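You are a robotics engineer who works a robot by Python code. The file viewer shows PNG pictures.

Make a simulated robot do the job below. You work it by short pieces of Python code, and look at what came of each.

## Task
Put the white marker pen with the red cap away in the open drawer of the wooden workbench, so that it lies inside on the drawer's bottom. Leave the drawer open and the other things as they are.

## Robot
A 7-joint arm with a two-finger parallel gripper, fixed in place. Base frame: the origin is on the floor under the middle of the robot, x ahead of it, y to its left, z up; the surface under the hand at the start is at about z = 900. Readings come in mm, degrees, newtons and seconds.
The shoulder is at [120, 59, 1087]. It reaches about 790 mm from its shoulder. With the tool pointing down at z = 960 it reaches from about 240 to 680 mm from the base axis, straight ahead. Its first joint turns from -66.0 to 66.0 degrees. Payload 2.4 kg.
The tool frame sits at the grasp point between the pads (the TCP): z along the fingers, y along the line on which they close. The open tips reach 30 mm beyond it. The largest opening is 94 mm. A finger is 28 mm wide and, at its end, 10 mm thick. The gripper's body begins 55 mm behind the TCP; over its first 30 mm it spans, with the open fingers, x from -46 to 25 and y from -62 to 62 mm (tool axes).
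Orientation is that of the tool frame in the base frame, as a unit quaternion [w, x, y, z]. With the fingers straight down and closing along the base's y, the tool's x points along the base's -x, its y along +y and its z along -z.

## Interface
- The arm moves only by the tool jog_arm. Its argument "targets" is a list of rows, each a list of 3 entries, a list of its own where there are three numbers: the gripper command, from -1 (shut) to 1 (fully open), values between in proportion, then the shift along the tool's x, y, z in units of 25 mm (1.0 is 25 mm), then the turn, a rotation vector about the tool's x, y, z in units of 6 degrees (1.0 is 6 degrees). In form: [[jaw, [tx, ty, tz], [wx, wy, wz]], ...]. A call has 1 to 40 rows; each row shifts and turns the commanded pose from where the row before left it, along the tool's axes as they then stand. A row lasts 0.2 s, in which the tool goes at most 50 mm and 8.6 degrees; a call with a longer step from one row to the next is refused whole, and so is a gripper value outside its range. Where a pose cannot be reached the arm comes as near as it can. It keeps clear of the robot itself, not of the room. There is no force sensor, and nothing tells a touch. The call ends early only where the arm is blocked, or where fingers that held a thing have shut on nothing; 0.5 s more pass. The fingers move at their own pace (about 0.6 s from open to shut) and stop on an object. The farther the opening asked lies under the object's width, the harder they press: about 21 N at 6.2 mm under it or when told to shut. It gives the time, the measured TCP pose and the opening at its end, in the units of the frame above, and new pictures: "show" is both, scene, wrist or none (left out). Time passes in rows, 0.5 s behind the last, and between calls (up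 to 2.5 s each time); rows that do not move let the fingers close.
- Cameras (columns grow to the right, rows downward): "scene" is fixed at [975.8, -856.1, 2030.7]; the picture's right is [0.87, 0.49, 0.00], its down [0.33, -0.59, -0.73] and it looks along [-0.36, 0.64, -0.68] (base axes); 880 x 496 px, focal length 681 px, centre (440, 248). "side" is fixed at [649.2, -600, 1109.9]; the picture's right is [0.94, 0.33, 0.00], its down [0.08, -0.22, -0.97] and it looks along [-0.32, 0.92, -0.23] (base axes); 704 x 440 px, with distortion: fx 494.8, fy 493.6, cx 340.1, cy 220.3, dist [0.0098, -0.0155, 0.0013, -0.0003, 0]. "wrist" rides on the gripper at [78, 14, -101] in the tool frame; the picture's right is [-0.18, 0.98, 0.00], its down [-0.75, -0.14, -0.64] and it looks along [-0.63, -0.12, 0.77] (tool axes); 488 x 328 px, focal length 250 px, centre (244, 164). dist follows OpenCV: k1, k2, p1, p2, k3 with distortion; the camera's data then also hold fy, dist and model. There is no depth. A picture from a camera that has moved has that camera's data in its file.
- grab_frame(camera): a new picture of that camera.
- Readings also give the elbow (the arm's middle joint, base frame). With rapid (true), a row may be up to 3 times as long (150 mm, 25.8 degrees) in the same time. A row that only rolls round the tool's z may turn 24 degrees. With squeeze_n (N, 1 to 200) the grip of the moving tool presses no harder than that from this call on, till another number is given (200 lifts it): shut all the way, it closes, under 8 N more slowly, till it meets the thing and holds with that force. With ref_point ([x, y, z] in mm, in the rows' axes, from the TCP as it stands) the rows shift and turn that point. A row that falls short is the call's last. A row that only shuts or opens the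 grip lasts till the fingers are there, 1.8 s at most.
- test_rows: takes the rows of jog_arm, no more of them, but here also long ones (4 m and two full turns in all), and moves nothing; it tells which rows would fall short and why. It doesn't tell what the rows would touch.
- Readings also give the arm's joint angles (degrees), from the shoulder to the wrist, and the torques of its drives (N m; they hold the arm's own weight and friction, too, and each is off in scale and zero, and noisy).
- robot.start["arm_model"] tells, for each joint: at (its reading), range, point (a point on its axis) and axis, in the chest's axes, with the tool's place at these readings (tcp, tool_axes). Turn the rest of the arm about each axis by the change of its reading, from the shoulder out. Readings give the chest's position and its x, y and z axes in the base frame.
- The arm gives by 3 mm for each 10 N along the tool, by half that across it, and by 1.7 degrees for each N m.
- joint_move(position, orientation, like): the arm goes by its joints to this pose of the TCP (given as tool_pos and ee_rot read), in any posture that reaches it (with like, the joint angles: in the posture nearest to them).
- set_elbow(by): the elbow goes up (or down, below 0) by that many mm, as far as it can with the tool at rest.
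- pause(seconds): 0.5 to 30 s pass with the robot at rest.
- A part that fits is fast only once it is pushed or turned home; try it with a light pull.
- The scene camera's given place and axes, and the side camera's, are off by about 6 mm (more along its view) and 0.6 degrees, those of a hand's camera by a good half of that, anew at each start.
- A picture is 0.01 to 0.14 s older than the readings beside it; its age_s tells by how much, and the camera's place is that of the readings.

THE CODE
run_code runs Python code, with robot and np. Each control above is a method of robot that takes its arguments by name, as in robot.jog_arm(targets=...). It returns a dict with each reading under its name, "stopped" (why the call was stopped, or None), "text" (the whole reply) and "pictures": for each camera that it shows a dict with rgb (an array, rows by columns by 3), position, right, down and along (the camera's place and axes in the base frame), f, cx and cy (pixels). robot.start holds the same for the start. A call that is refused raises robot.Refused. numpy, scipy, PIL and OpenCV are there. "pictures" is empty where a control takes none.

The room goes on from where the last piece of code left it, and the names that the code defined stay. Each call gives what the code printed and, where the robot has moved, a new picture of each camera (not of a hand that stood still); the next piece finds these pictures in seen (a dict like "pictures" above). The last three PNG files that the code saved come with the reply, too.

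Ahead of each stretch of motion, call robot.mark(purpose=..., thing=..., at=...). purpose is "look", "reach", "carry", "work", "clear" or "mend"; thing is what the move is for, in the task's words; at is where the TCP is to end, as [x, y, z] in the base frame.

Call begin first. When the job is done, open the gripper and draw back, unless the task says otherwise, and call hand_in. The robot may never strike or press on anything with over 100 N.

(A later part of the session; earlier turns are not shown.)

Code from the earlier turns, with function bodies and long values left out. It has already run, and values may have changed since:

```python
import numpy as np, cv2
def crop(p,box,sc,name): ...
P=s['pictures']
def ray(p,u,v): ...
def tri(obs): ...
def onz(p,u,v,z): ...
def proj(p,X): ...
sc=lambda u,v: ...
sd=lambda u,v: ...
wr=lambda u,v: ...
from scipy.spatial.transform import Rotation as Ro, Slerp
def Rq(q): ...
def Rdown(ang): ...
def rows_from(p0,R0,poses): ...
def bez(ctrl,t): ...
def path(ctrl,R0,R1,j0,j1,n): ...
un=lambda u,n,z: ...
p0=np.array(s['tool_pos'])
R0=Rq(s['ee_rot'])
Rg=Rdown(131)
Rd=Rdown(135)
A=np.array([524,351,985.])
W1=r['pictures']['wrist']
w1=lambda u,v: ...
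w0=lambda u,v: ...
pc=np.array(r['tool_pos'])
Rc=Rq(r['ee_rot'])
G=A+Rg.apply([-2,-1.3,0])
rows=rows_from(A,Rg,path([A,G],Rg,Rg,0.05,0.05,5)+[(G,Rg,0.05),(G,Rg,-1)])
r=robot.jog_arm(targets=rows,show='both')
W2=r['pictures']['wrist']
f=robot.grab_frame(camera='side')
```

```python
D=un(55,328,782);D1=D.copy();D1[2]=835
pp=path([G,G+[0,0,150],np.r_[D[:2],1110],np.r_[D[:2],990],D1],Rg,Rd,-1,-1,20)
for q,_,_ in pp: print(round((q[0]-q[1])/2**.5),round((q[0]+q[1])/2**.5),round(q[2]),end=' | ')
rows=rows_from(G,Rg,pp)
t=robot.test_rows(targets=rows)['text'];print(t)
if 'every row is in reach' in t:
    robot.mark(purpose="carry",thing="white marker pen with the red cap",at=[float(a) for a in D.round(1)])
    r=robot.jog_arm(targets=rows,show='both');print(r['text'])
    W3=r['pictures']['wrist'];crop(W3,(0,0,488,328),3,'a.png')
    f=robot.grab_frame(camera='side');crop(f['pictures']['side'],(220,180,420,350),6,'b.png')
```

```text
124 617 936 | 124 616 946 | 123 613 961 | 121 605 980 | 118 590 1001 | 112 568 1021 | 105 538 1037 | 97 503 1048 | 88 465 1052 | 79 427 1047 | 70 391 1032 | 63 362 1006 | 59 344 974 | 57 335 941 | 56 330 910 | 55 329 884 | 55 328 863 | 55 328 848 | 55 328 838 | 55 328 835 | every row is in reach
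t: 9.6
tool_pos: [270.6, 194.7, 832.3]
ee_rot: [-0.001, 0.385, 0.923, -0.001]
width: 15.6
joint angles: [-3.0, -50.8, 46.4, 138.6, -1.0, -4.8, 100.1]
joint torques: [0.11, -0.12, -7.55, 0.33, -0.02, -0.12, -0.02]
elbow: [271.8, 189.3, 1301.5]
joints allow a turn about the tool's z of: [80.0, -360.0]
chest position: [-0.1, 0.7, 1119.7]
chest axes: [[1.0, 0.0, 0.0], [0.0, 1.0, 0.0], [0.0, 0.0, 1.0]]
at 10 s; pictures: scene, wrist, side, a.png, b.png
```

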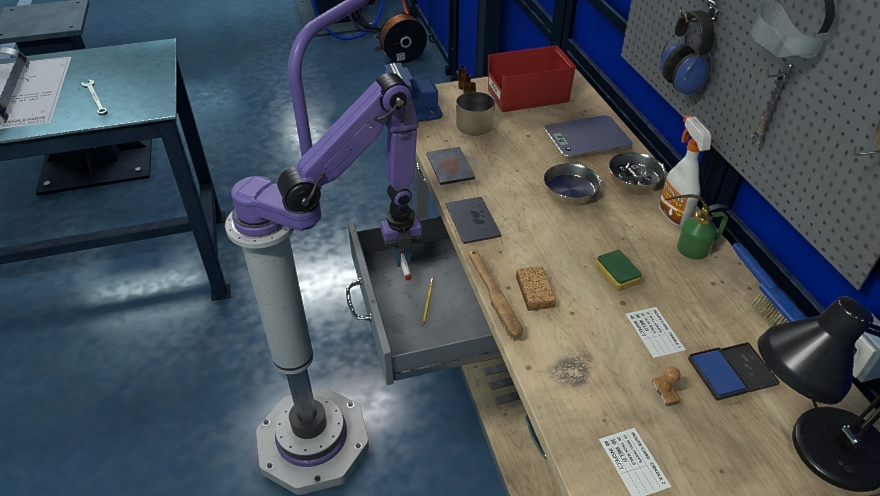

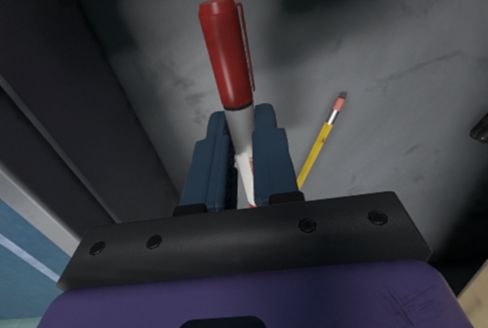

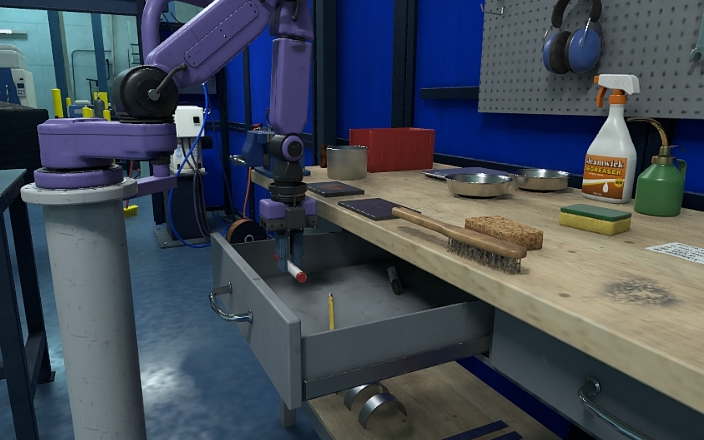

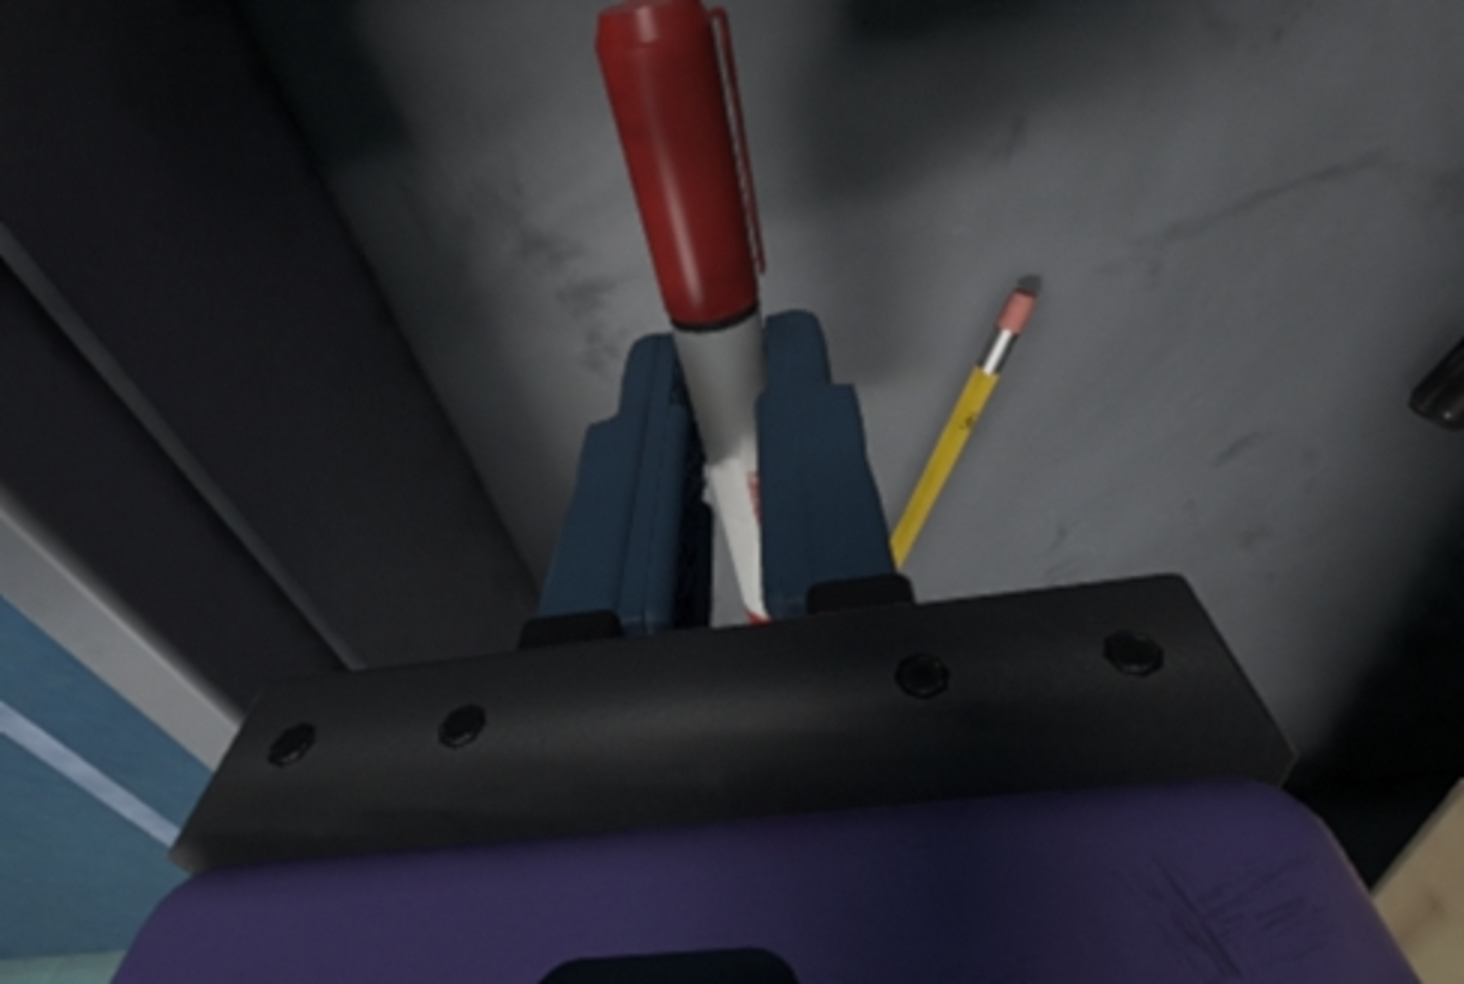

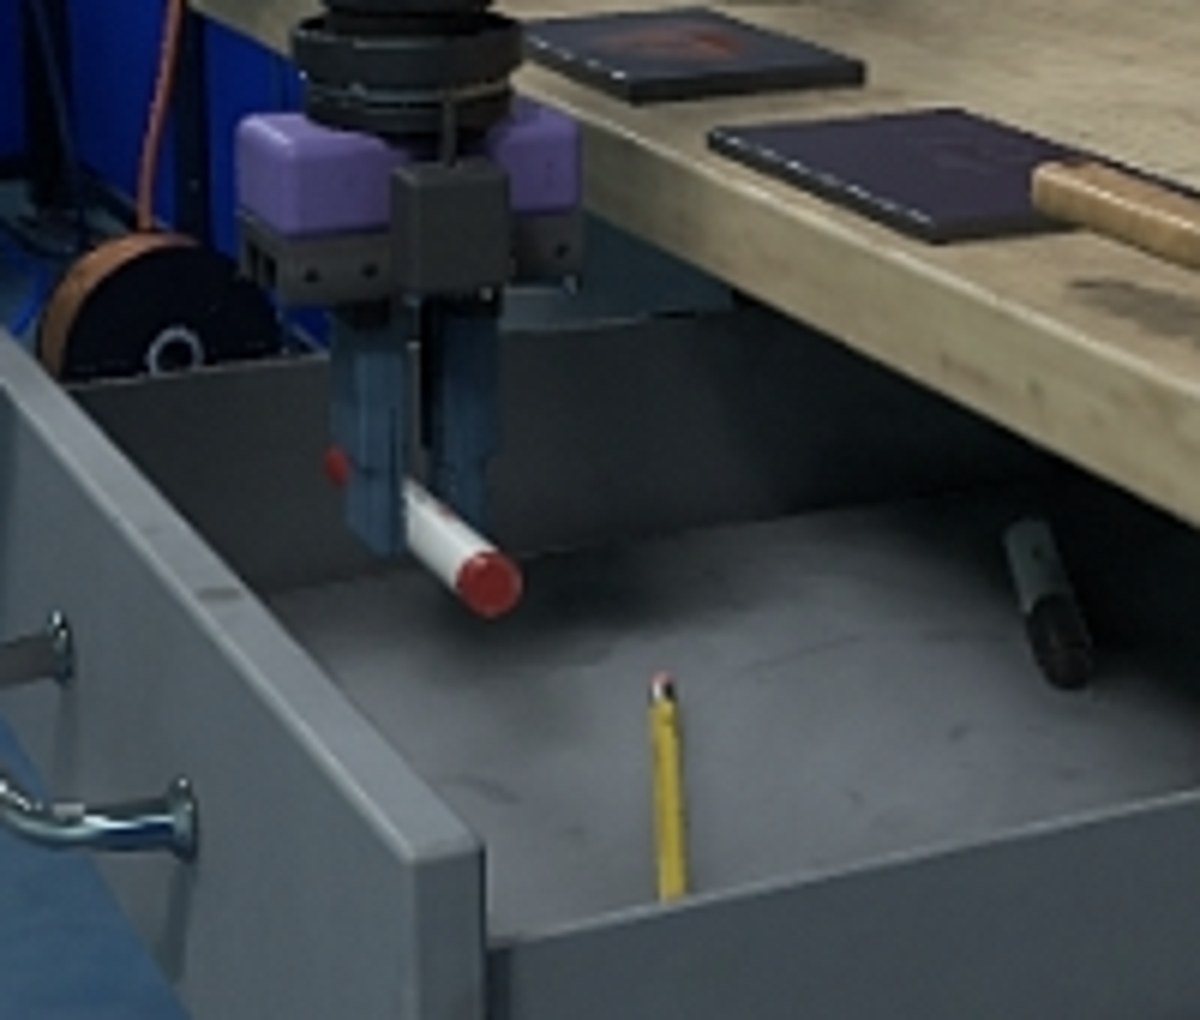

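```python
w3=lambda u,v:(W3,u/3,v/3)
print('eraser',tri([w3(1022,296),wr(712,251)]),tri([w3(1022,296),wr(712,251),sc(513,384),sd(562,333)]))
print('ferrule',tri([w3(986,372),wr(678,277),sc(508,412),sd(563,350)]))
print('mark',tri([w3(1238,447),wr(762,418),sc(678,453),sd(758,370)]))
# relative check in side cam: the marker's rear end now vs. predicted
pc=np.array(r['tool_pos']);Rc=Rq(r['ee_rot'])
S3=f['pictures']['side']
E=pc+Rc.apply([-66,0,23.3]);print(E,proj(S3,E),(220+492/6,180+584/6))
print(f['text'])
crop(seen['scene'],(370,220,450,340),8,'a.png'); print(proj(seen['scene'],E))
```

```text
eraser (array([345.8, 229.1, 737.8]), [np.float64(1.5), np.float64(1.5)]) (array([339.4, 233.1, 753.5]), [np.float64(3.8), np.float64(1.8), np.float64(4.5), np.float64(2.8)])
ferrule (array([347.9, 212.5, 754.5]), [np.float64(4.1), np.float64(2.2), np.float64(4.9), np.float64(3.1)])
mark (array([436. , 234.2, 748.1]), [np.float64(2.7), np.float64(1.0), np.float64(5.8), np.float64(2.8)])
[316.9762765  147.77525746 808.92908826] (np.float64(302.7748911092372), np.float64(278.9112831302922)) (302.0, 277.3333333333333)
taken
(np.float64(406.0977340454061), np.float64(279.85943146330396))
at 10 s; pictures: a.png
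```

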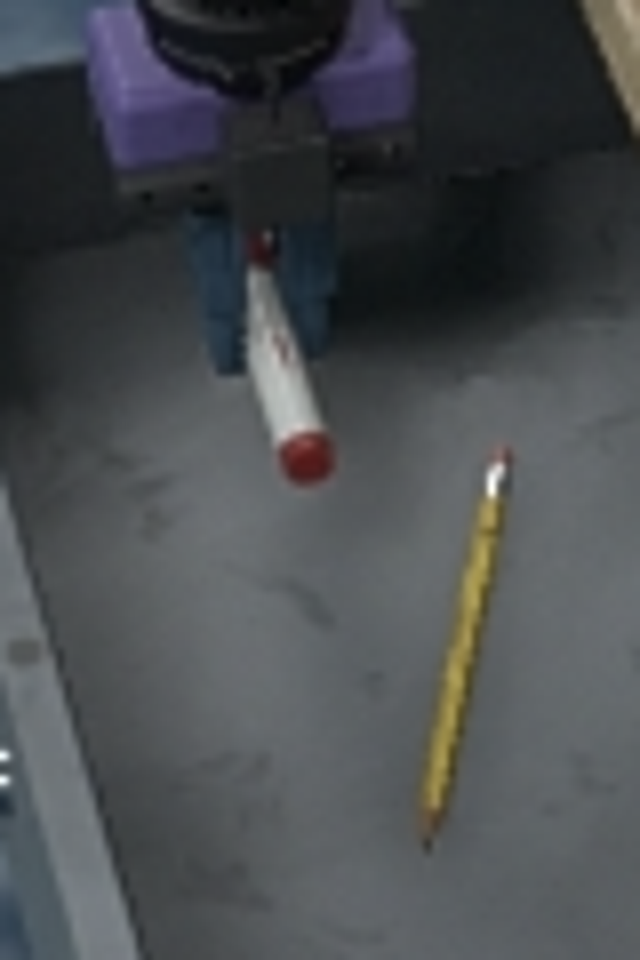

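```python
Et,_=tri([(S3,302.0,277.33),(seen['scene'],370+307/8,220+458/8)]);b=Et-E;print(Et,b)
for n,o in dict(eraser=[sc(513,384),sd(562,333)],ferrule=[sc(508,412),sd(563,350)],mark=[sc(678,453),sd(758,370)],s1=[sc(400,482),sd(455,408)],s2=[sc(434,525),sd(502,435)]).items():
    print(n,tri(o)[0],(tri(o)[0]-b).round(1))
print('end on bench',tri([(P['scene'],430+684/7,180+464/7),(P['side'],330+785/6,160+333/6)]))
print('bench knot',tri([(P['scene'],430+491/7,180+505/7),w0(531,716)]),tri([(P['scene'],430+491/7,180+505/7),w0(531,716),(P['side'],400+365/10,130+815/10)]))
```

```text
[313.1 159.9 806.7] [-3.8762765  12.12474254 -2.22908826]
eraser [336.6 241.  748.8] [340.5 228.9 751. ]
ferrule [344.2 222.2 748.3] [348.1 210.1 750.5]
mark [432.9 246.3 740.8] [436.8 234.2 743. ]
s1 [317.8 155.5 742.9] [321.7 143.4 745.1]
s2 [347.  140.  740.9] [350.9 127.9 743.1]
end on bench (array([565.9, 310.9, 905.7]), [np.float64(1.9), np.float64(1.9)])
bench knot (array([515.5, 261.1, 901.2]), [np.float64(2.1), np.float64(2.1)]) (array([518.7, 260.6, 910.7]), [np.float64(4.8), np.float64(10.2), np.float64(13.0)])
at 10 s; pictures: none, as the robot has not moved
```

```python
from scipy.optimize import least_squares
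sc7=lambda u,v:(P['scene'],430+u/7,180+v/7); sd6=lambda u,v:(P['side'],330+u/6,160+v/6)
w2=lambda u,v:(W2,120+u/4,v/4); s3=lambda u,v:(P['side'],220+u/6,180+v/6); sc8=lambda u,v:(P['scene'],370+u/8,220+v/8)
pts=dict(end=[sc7(684,464),sd6(785,333),w0(655,812)],
pl1=[sc7(113,165),sd6(50,250),w0(688,163)],pl2=[sc7(360,118),sd6(298,229),w0(938,347)],
pl3=[sc7(499,385),sd6(546,315),w0(650,667),w1(326,437),w2(211,616)],pl4=[sc7(236,436),sd6(277,347),w0(424,545),(W1,82,141.5)],
eraser=[sc8(502,452),s3(661,680),wr(714,250),w3(1024,294)],ferrule=[sc8(492,498),s3(664,704),wr(678,277),w3(986,372)],tip=[sc8(427,850),wr(474,417)],
mark=[w3(1238,447),wr(762,418),sc(678,453),s3(957,733)],s1=[sc8(318,610),s3(500,793),wr(535,240)],s2=[sc8(374,683),s3(573,831),wr(529,308)],
s4=[w3(1016,133),wr(742,173),sc8(462,378)],
fo=[sc(274,768),sd(394,453),wr(82,596)],fi=[sc(305,764),sd(443,443),wr(118,606)],spot=[sc8(24,651),s3(218,594),wr(148,366)])
names=list(pts)
pg=np.array([524.6,347.6,932.8]);Rgm=Rq([-0.002,0.414,0.91,0.002])
held=[(pg,Rgm,(P['side'],400+598/10,150+654/10)),(pc,Rc,s3(492,584)),(pc,Rc,sc8(307,458))]
def cid(p): return 0 if p['f']>600 else 1 if p['f']>400 else 2
def res1(c,o,X):
    p,u,v=o;k=cid(p);M=np.c_[p['right'],p['down'],p['along']]
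    _,d=ray(p,u,v);d=np.linalg.solve(M,d);ob=d[:2]/d[2]
    Y=Ro.from_rotvec(np.radians(c[k,3:])).apply(np.linalg.solve(M,X-p['position'])-c[k,:3])
    return (Y[:2]/Y[2]-ob)*p['f']/(0.5 if k<2 else 0.8)
sig=np.array([[4,4,7,.4,.4,.4]]*2+[[2,2,3,.25,.25,.25]])
def F(x):
    c=x[:18].reshape(3,6);e=x[18:21];X=x[21:].reshape(-1,3);out=[(c/sig).ravel(),(e-[-66,0,23.3])/[3,.5,1.2]]
    for n,Xi in zip(names,X): out+=[res1(c,o,Xi) for o in pts[n]]
    out+=[res1(c,o,p+R.apply(e)) for p,R,o in held]
    return np.concatenate(out)
x0=np.r_[np.zeros(18),-66,0,23.3,np.concatenate([tri(pts[n])[0] for n in names])]
so=least_squares(F,x0,loss='soft_l1');C=np.sqrt(np.diag(np.linalg.inv(so.jac.T@so.jac)))
print(so.cost,so.x[:18].reshape(3,6).round(2),so.x[18:21])
for n,X,e in zip(names,so.x[21:].reshape(-1,3),C[21:].reshape(-1,3)):print(n,X.round(1),e.round(1))
```

```text
10.758680823344191 [[ -0.85   0.43 -10.9    0.09   0.18  -0.1 ]
 [  0.9   -0.7   -4.27   0.12   0.03   0.2 ]
 [ -0.32  -0.62  -3.37  -0.05   0.15  -0.09]] [-6.19840550e+01 -1.91297423e-02  2.36273053e+01]
end [566.9 299.1 909. ] [1.5 1.9 1.7]
pl1 [310.6 352.3 905.6] [1.3 1.5 2. ]
pl2 [380.7 420.7 905.8] [1.5 1.6 1.9]
pl3 [492.2 309.3 906.1] [1.2 1.3 1.6]
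pl4 [422.5 240.8 905.5] [1.2 1.3 1.5]
eraser [337.5 232.  751. ] [1.3 1.3 1.8]
ferrule [346.2 210.1 752.5] [1.3 1.3 1.7]
tip [401.9  72.3 749.8] [1.7 1.9 2.5]
mark [435.1 233.  746.4] [1.4 1.4 1.7]
s1 [318.6 145.2 745.7] [1.4 1.8 2. ]
s2 [350.  127.  746.1] [1.5 1.8 1.9]
s4 [306.8 258.1 748.6] [1.4 1.2 2.3]
fo [ 414.6 -113.6  855.3] [1.6 2.1 1.8]
fi [ 425.3 -102.6  854.8] [1.7 2.1 1.8]
spot [308.4   2.3 856.8] [1.5 1.8 1.8]
at 10 s; pictures: none, as the robot has not moved
```

```python
D=np.array([pc[0],pc[1],779.3])
robot.mark(purpose="carry",thing="white marker pen with the red cap",at=[float(a) for a in D.round(1)])
rows=rows_from(pc,Rd,path([pc,D],Rd,Rd,-1,-1,6))
r=robot.jog_arm(targets=rows,show='both');print(r['text'])
W4=r['pictures']['wrist'];crop(W4,(120,0,380,230),4,'a.png')
f=robot.grab_frame(camera='side');crop(f['pictures']['side'],(240,230,360,340),8,'b.png')
crop(r['pictures']['scene'],(370,220,450,340),8,'c.png')
```

```text
t: 11.3
tool_pos: [270.5, 193.9, 780.6]
ee_rot: [-0.002, 0.385, 0.923, -0.002]
width: 15.6
joint angles: [-2.9, -50.9, 59.1, 133.2, -0.4, -12.2, 99.5]
joint torques: [0.04, 0.34, -7.5, 0.32, -0.04, -0.1, -0.02]
elbow: [288.1, 218.6, 1244.3]
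joints allow a turn about the tool's z of: [80.0, -360.0]
chest position: [-0.1, 0.7, 1119.7]
chest axes: [[1.0, 0.0, 0.0], [0.0, 1.0, 0.0], [0.0, 0.0, 1.0]]
at 11 s; pictures: scene, wrist, side, a.png, b.png, c.png
```

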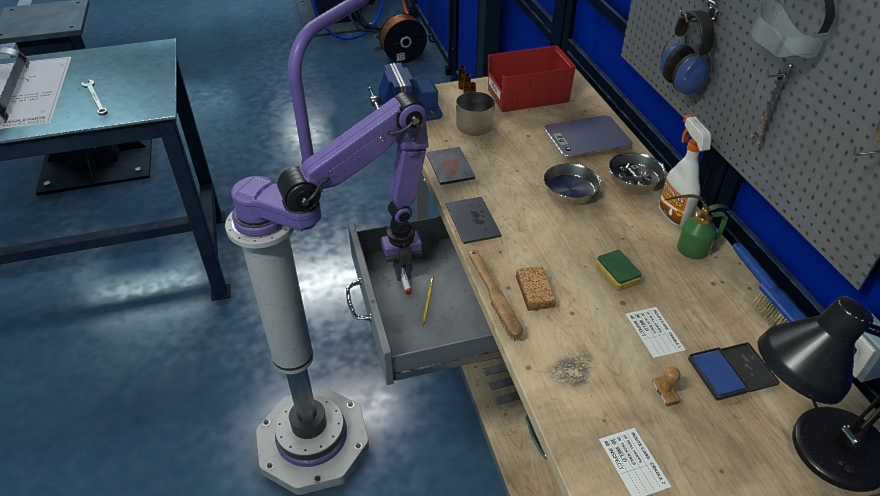

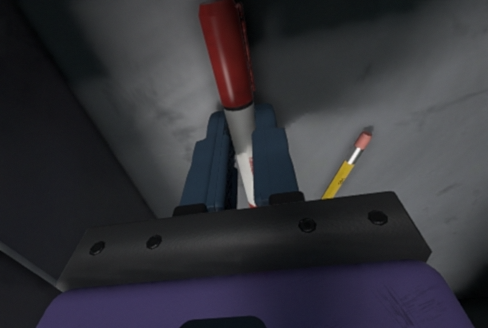

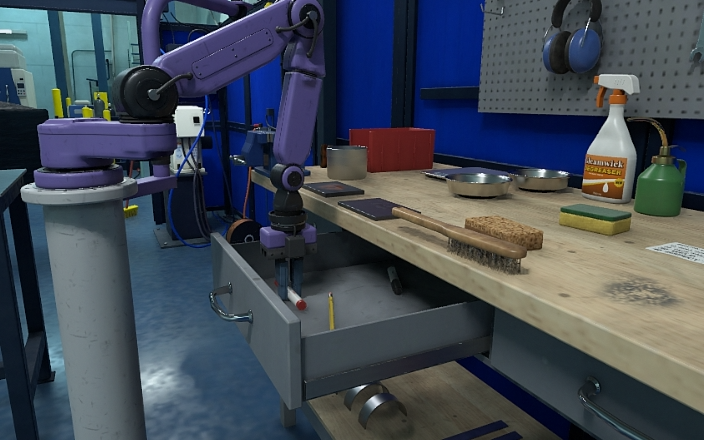

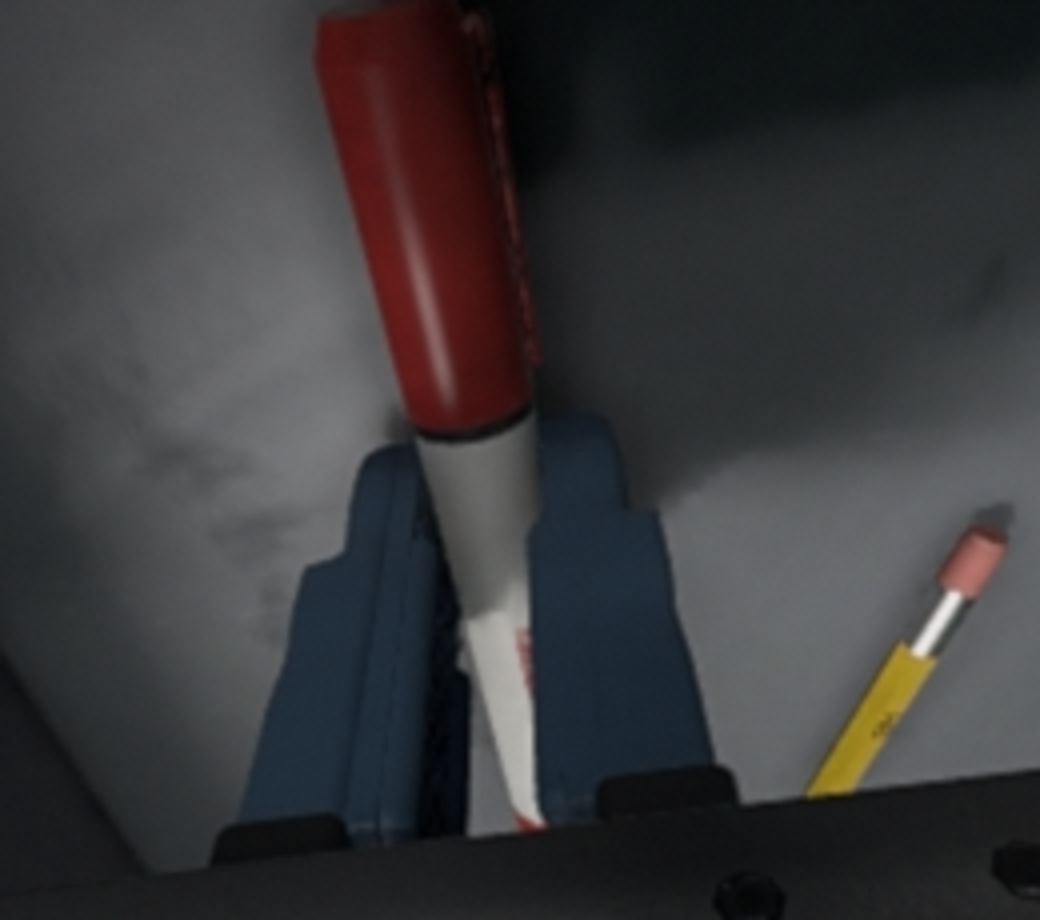

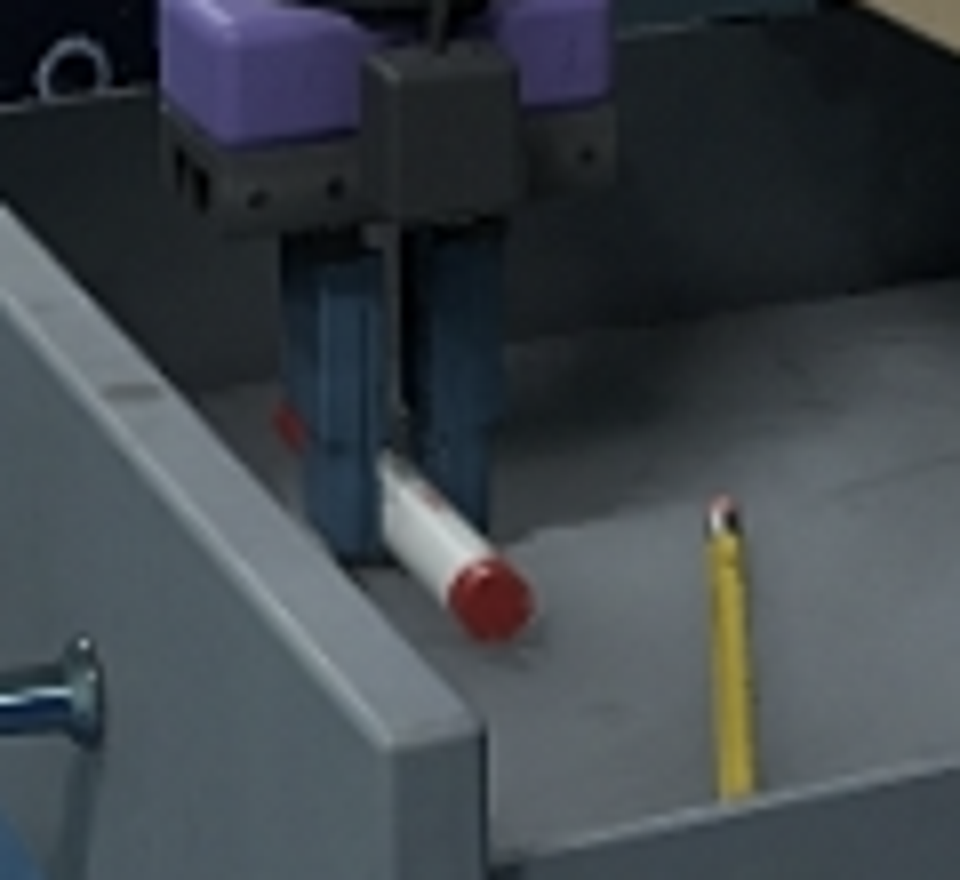

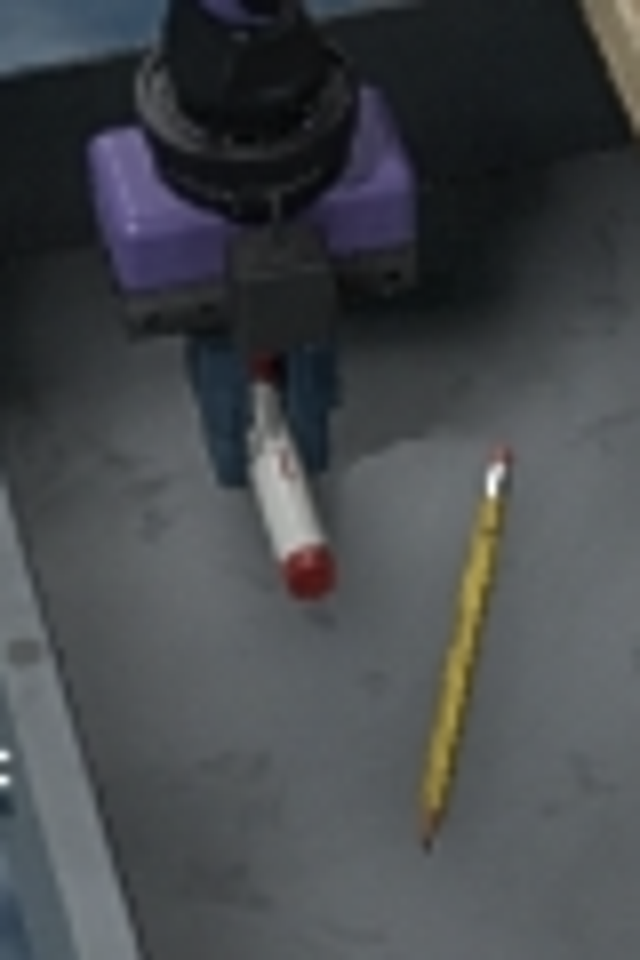

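```python
pc=np.array(r['tool_pos']);U=pc+np.array([18,18,0]);U[2]=1030
pp=path([pc,pc+[0,0,170],pc+[0,0,200],U],Rd,Rd,-0.05,-0.05,11)
pp=[(q,Q,float(np.interp(q[2],[860,1020],[-0.05,1]))) for q,Q,_ in pp]
rows=rows_from(pc,Rd,[(pc,Rd,-0.05)]+pp)
t=robot.test_rows(targets=rows)['text'];print(t)
if 'every row is in reach' in t:
    robot.mark(purpose="clear",thing="white marker pen with the red cap",at=[float(a) for a in U.round(1)])
    r=robot.jog_arm(targets=rows,show='both');print(r['text'])
    f=robot.grab_frame(camera='side');crop(f['pictures']['side'],(190,210,520,420),4,'b.png')
    crop(r['pictures']['scene'],(330,200,520,400),5,'a.png')
```

```text
every row is in reach
t: 14.6
tool_pos: [289.9, 210.9, 1030.2]
ee_rot: [0.0, 0.382, 0.924, 0.001]
width: 91.7
joint angles: [1.7, -56.1, 6.9, 130.1, 0.1, 42.9, 99.3]
joint torques: [-0.29, 0.05, -5.23, -4.68, -0.03, 0.05, 0.01]
elbow: [169.8, 44.6, 1404.4]
joints allow a turn about the tool's z of: [80.0, -270.0]
chest position: [-0.1, 0.7, 1119.7]
chest axes: [[1.0, 0.0, 0.0], [0.0, 1.0, 0.0], [0.0, 0.0, 1.0]]
at 15 s; pictures: scene, wrist, side, b.png, a.png
```

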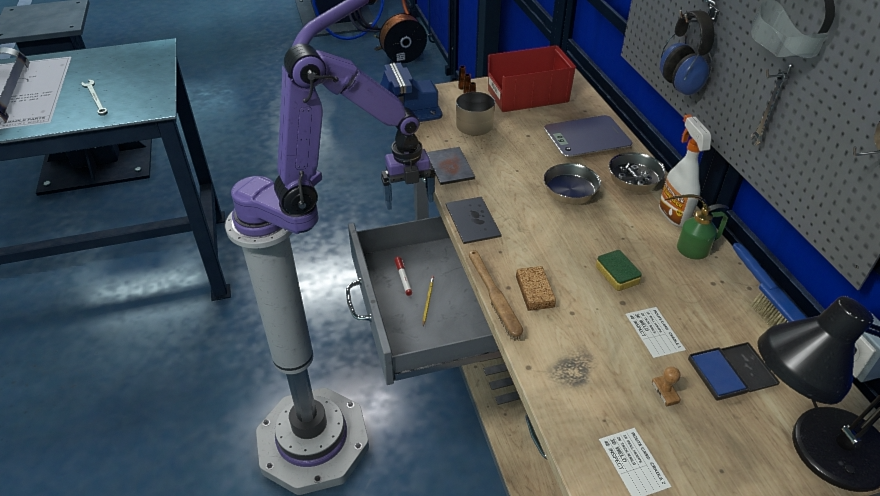

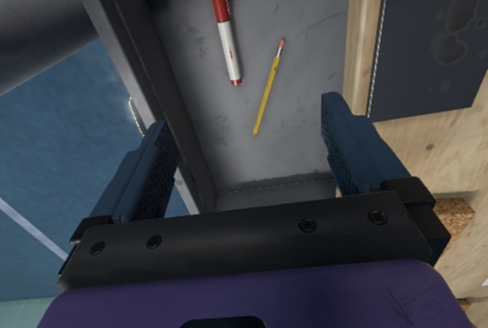

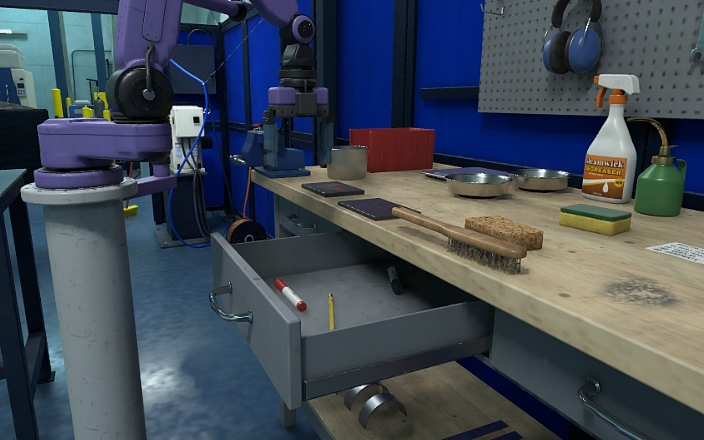

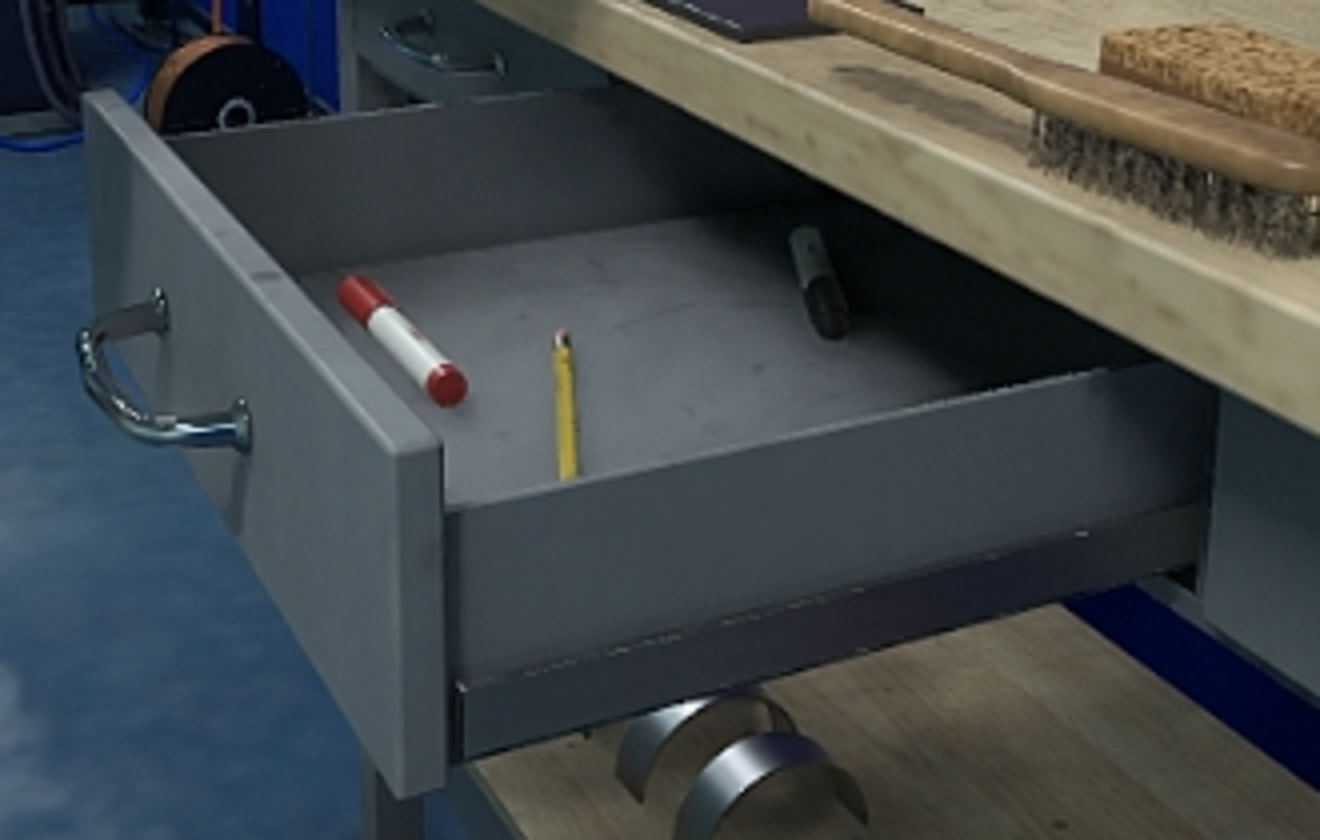

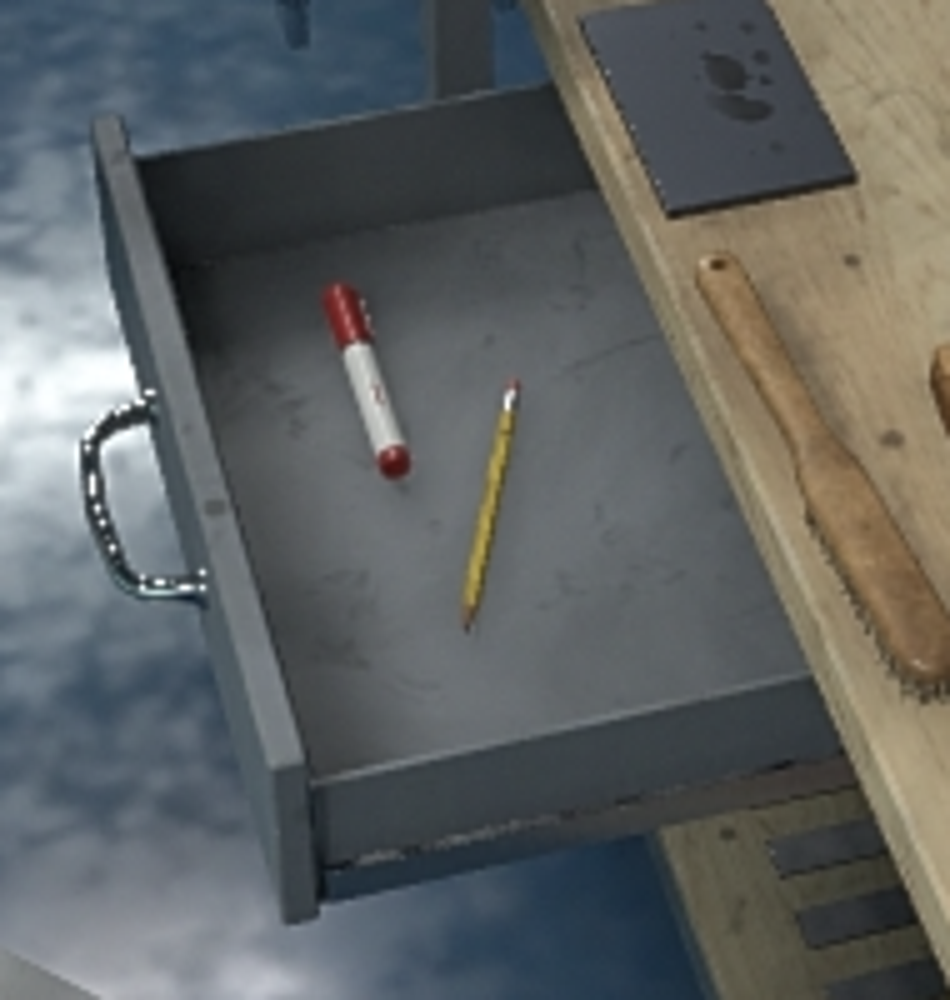

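Request:
hand_in()

```text
Handed in.
```

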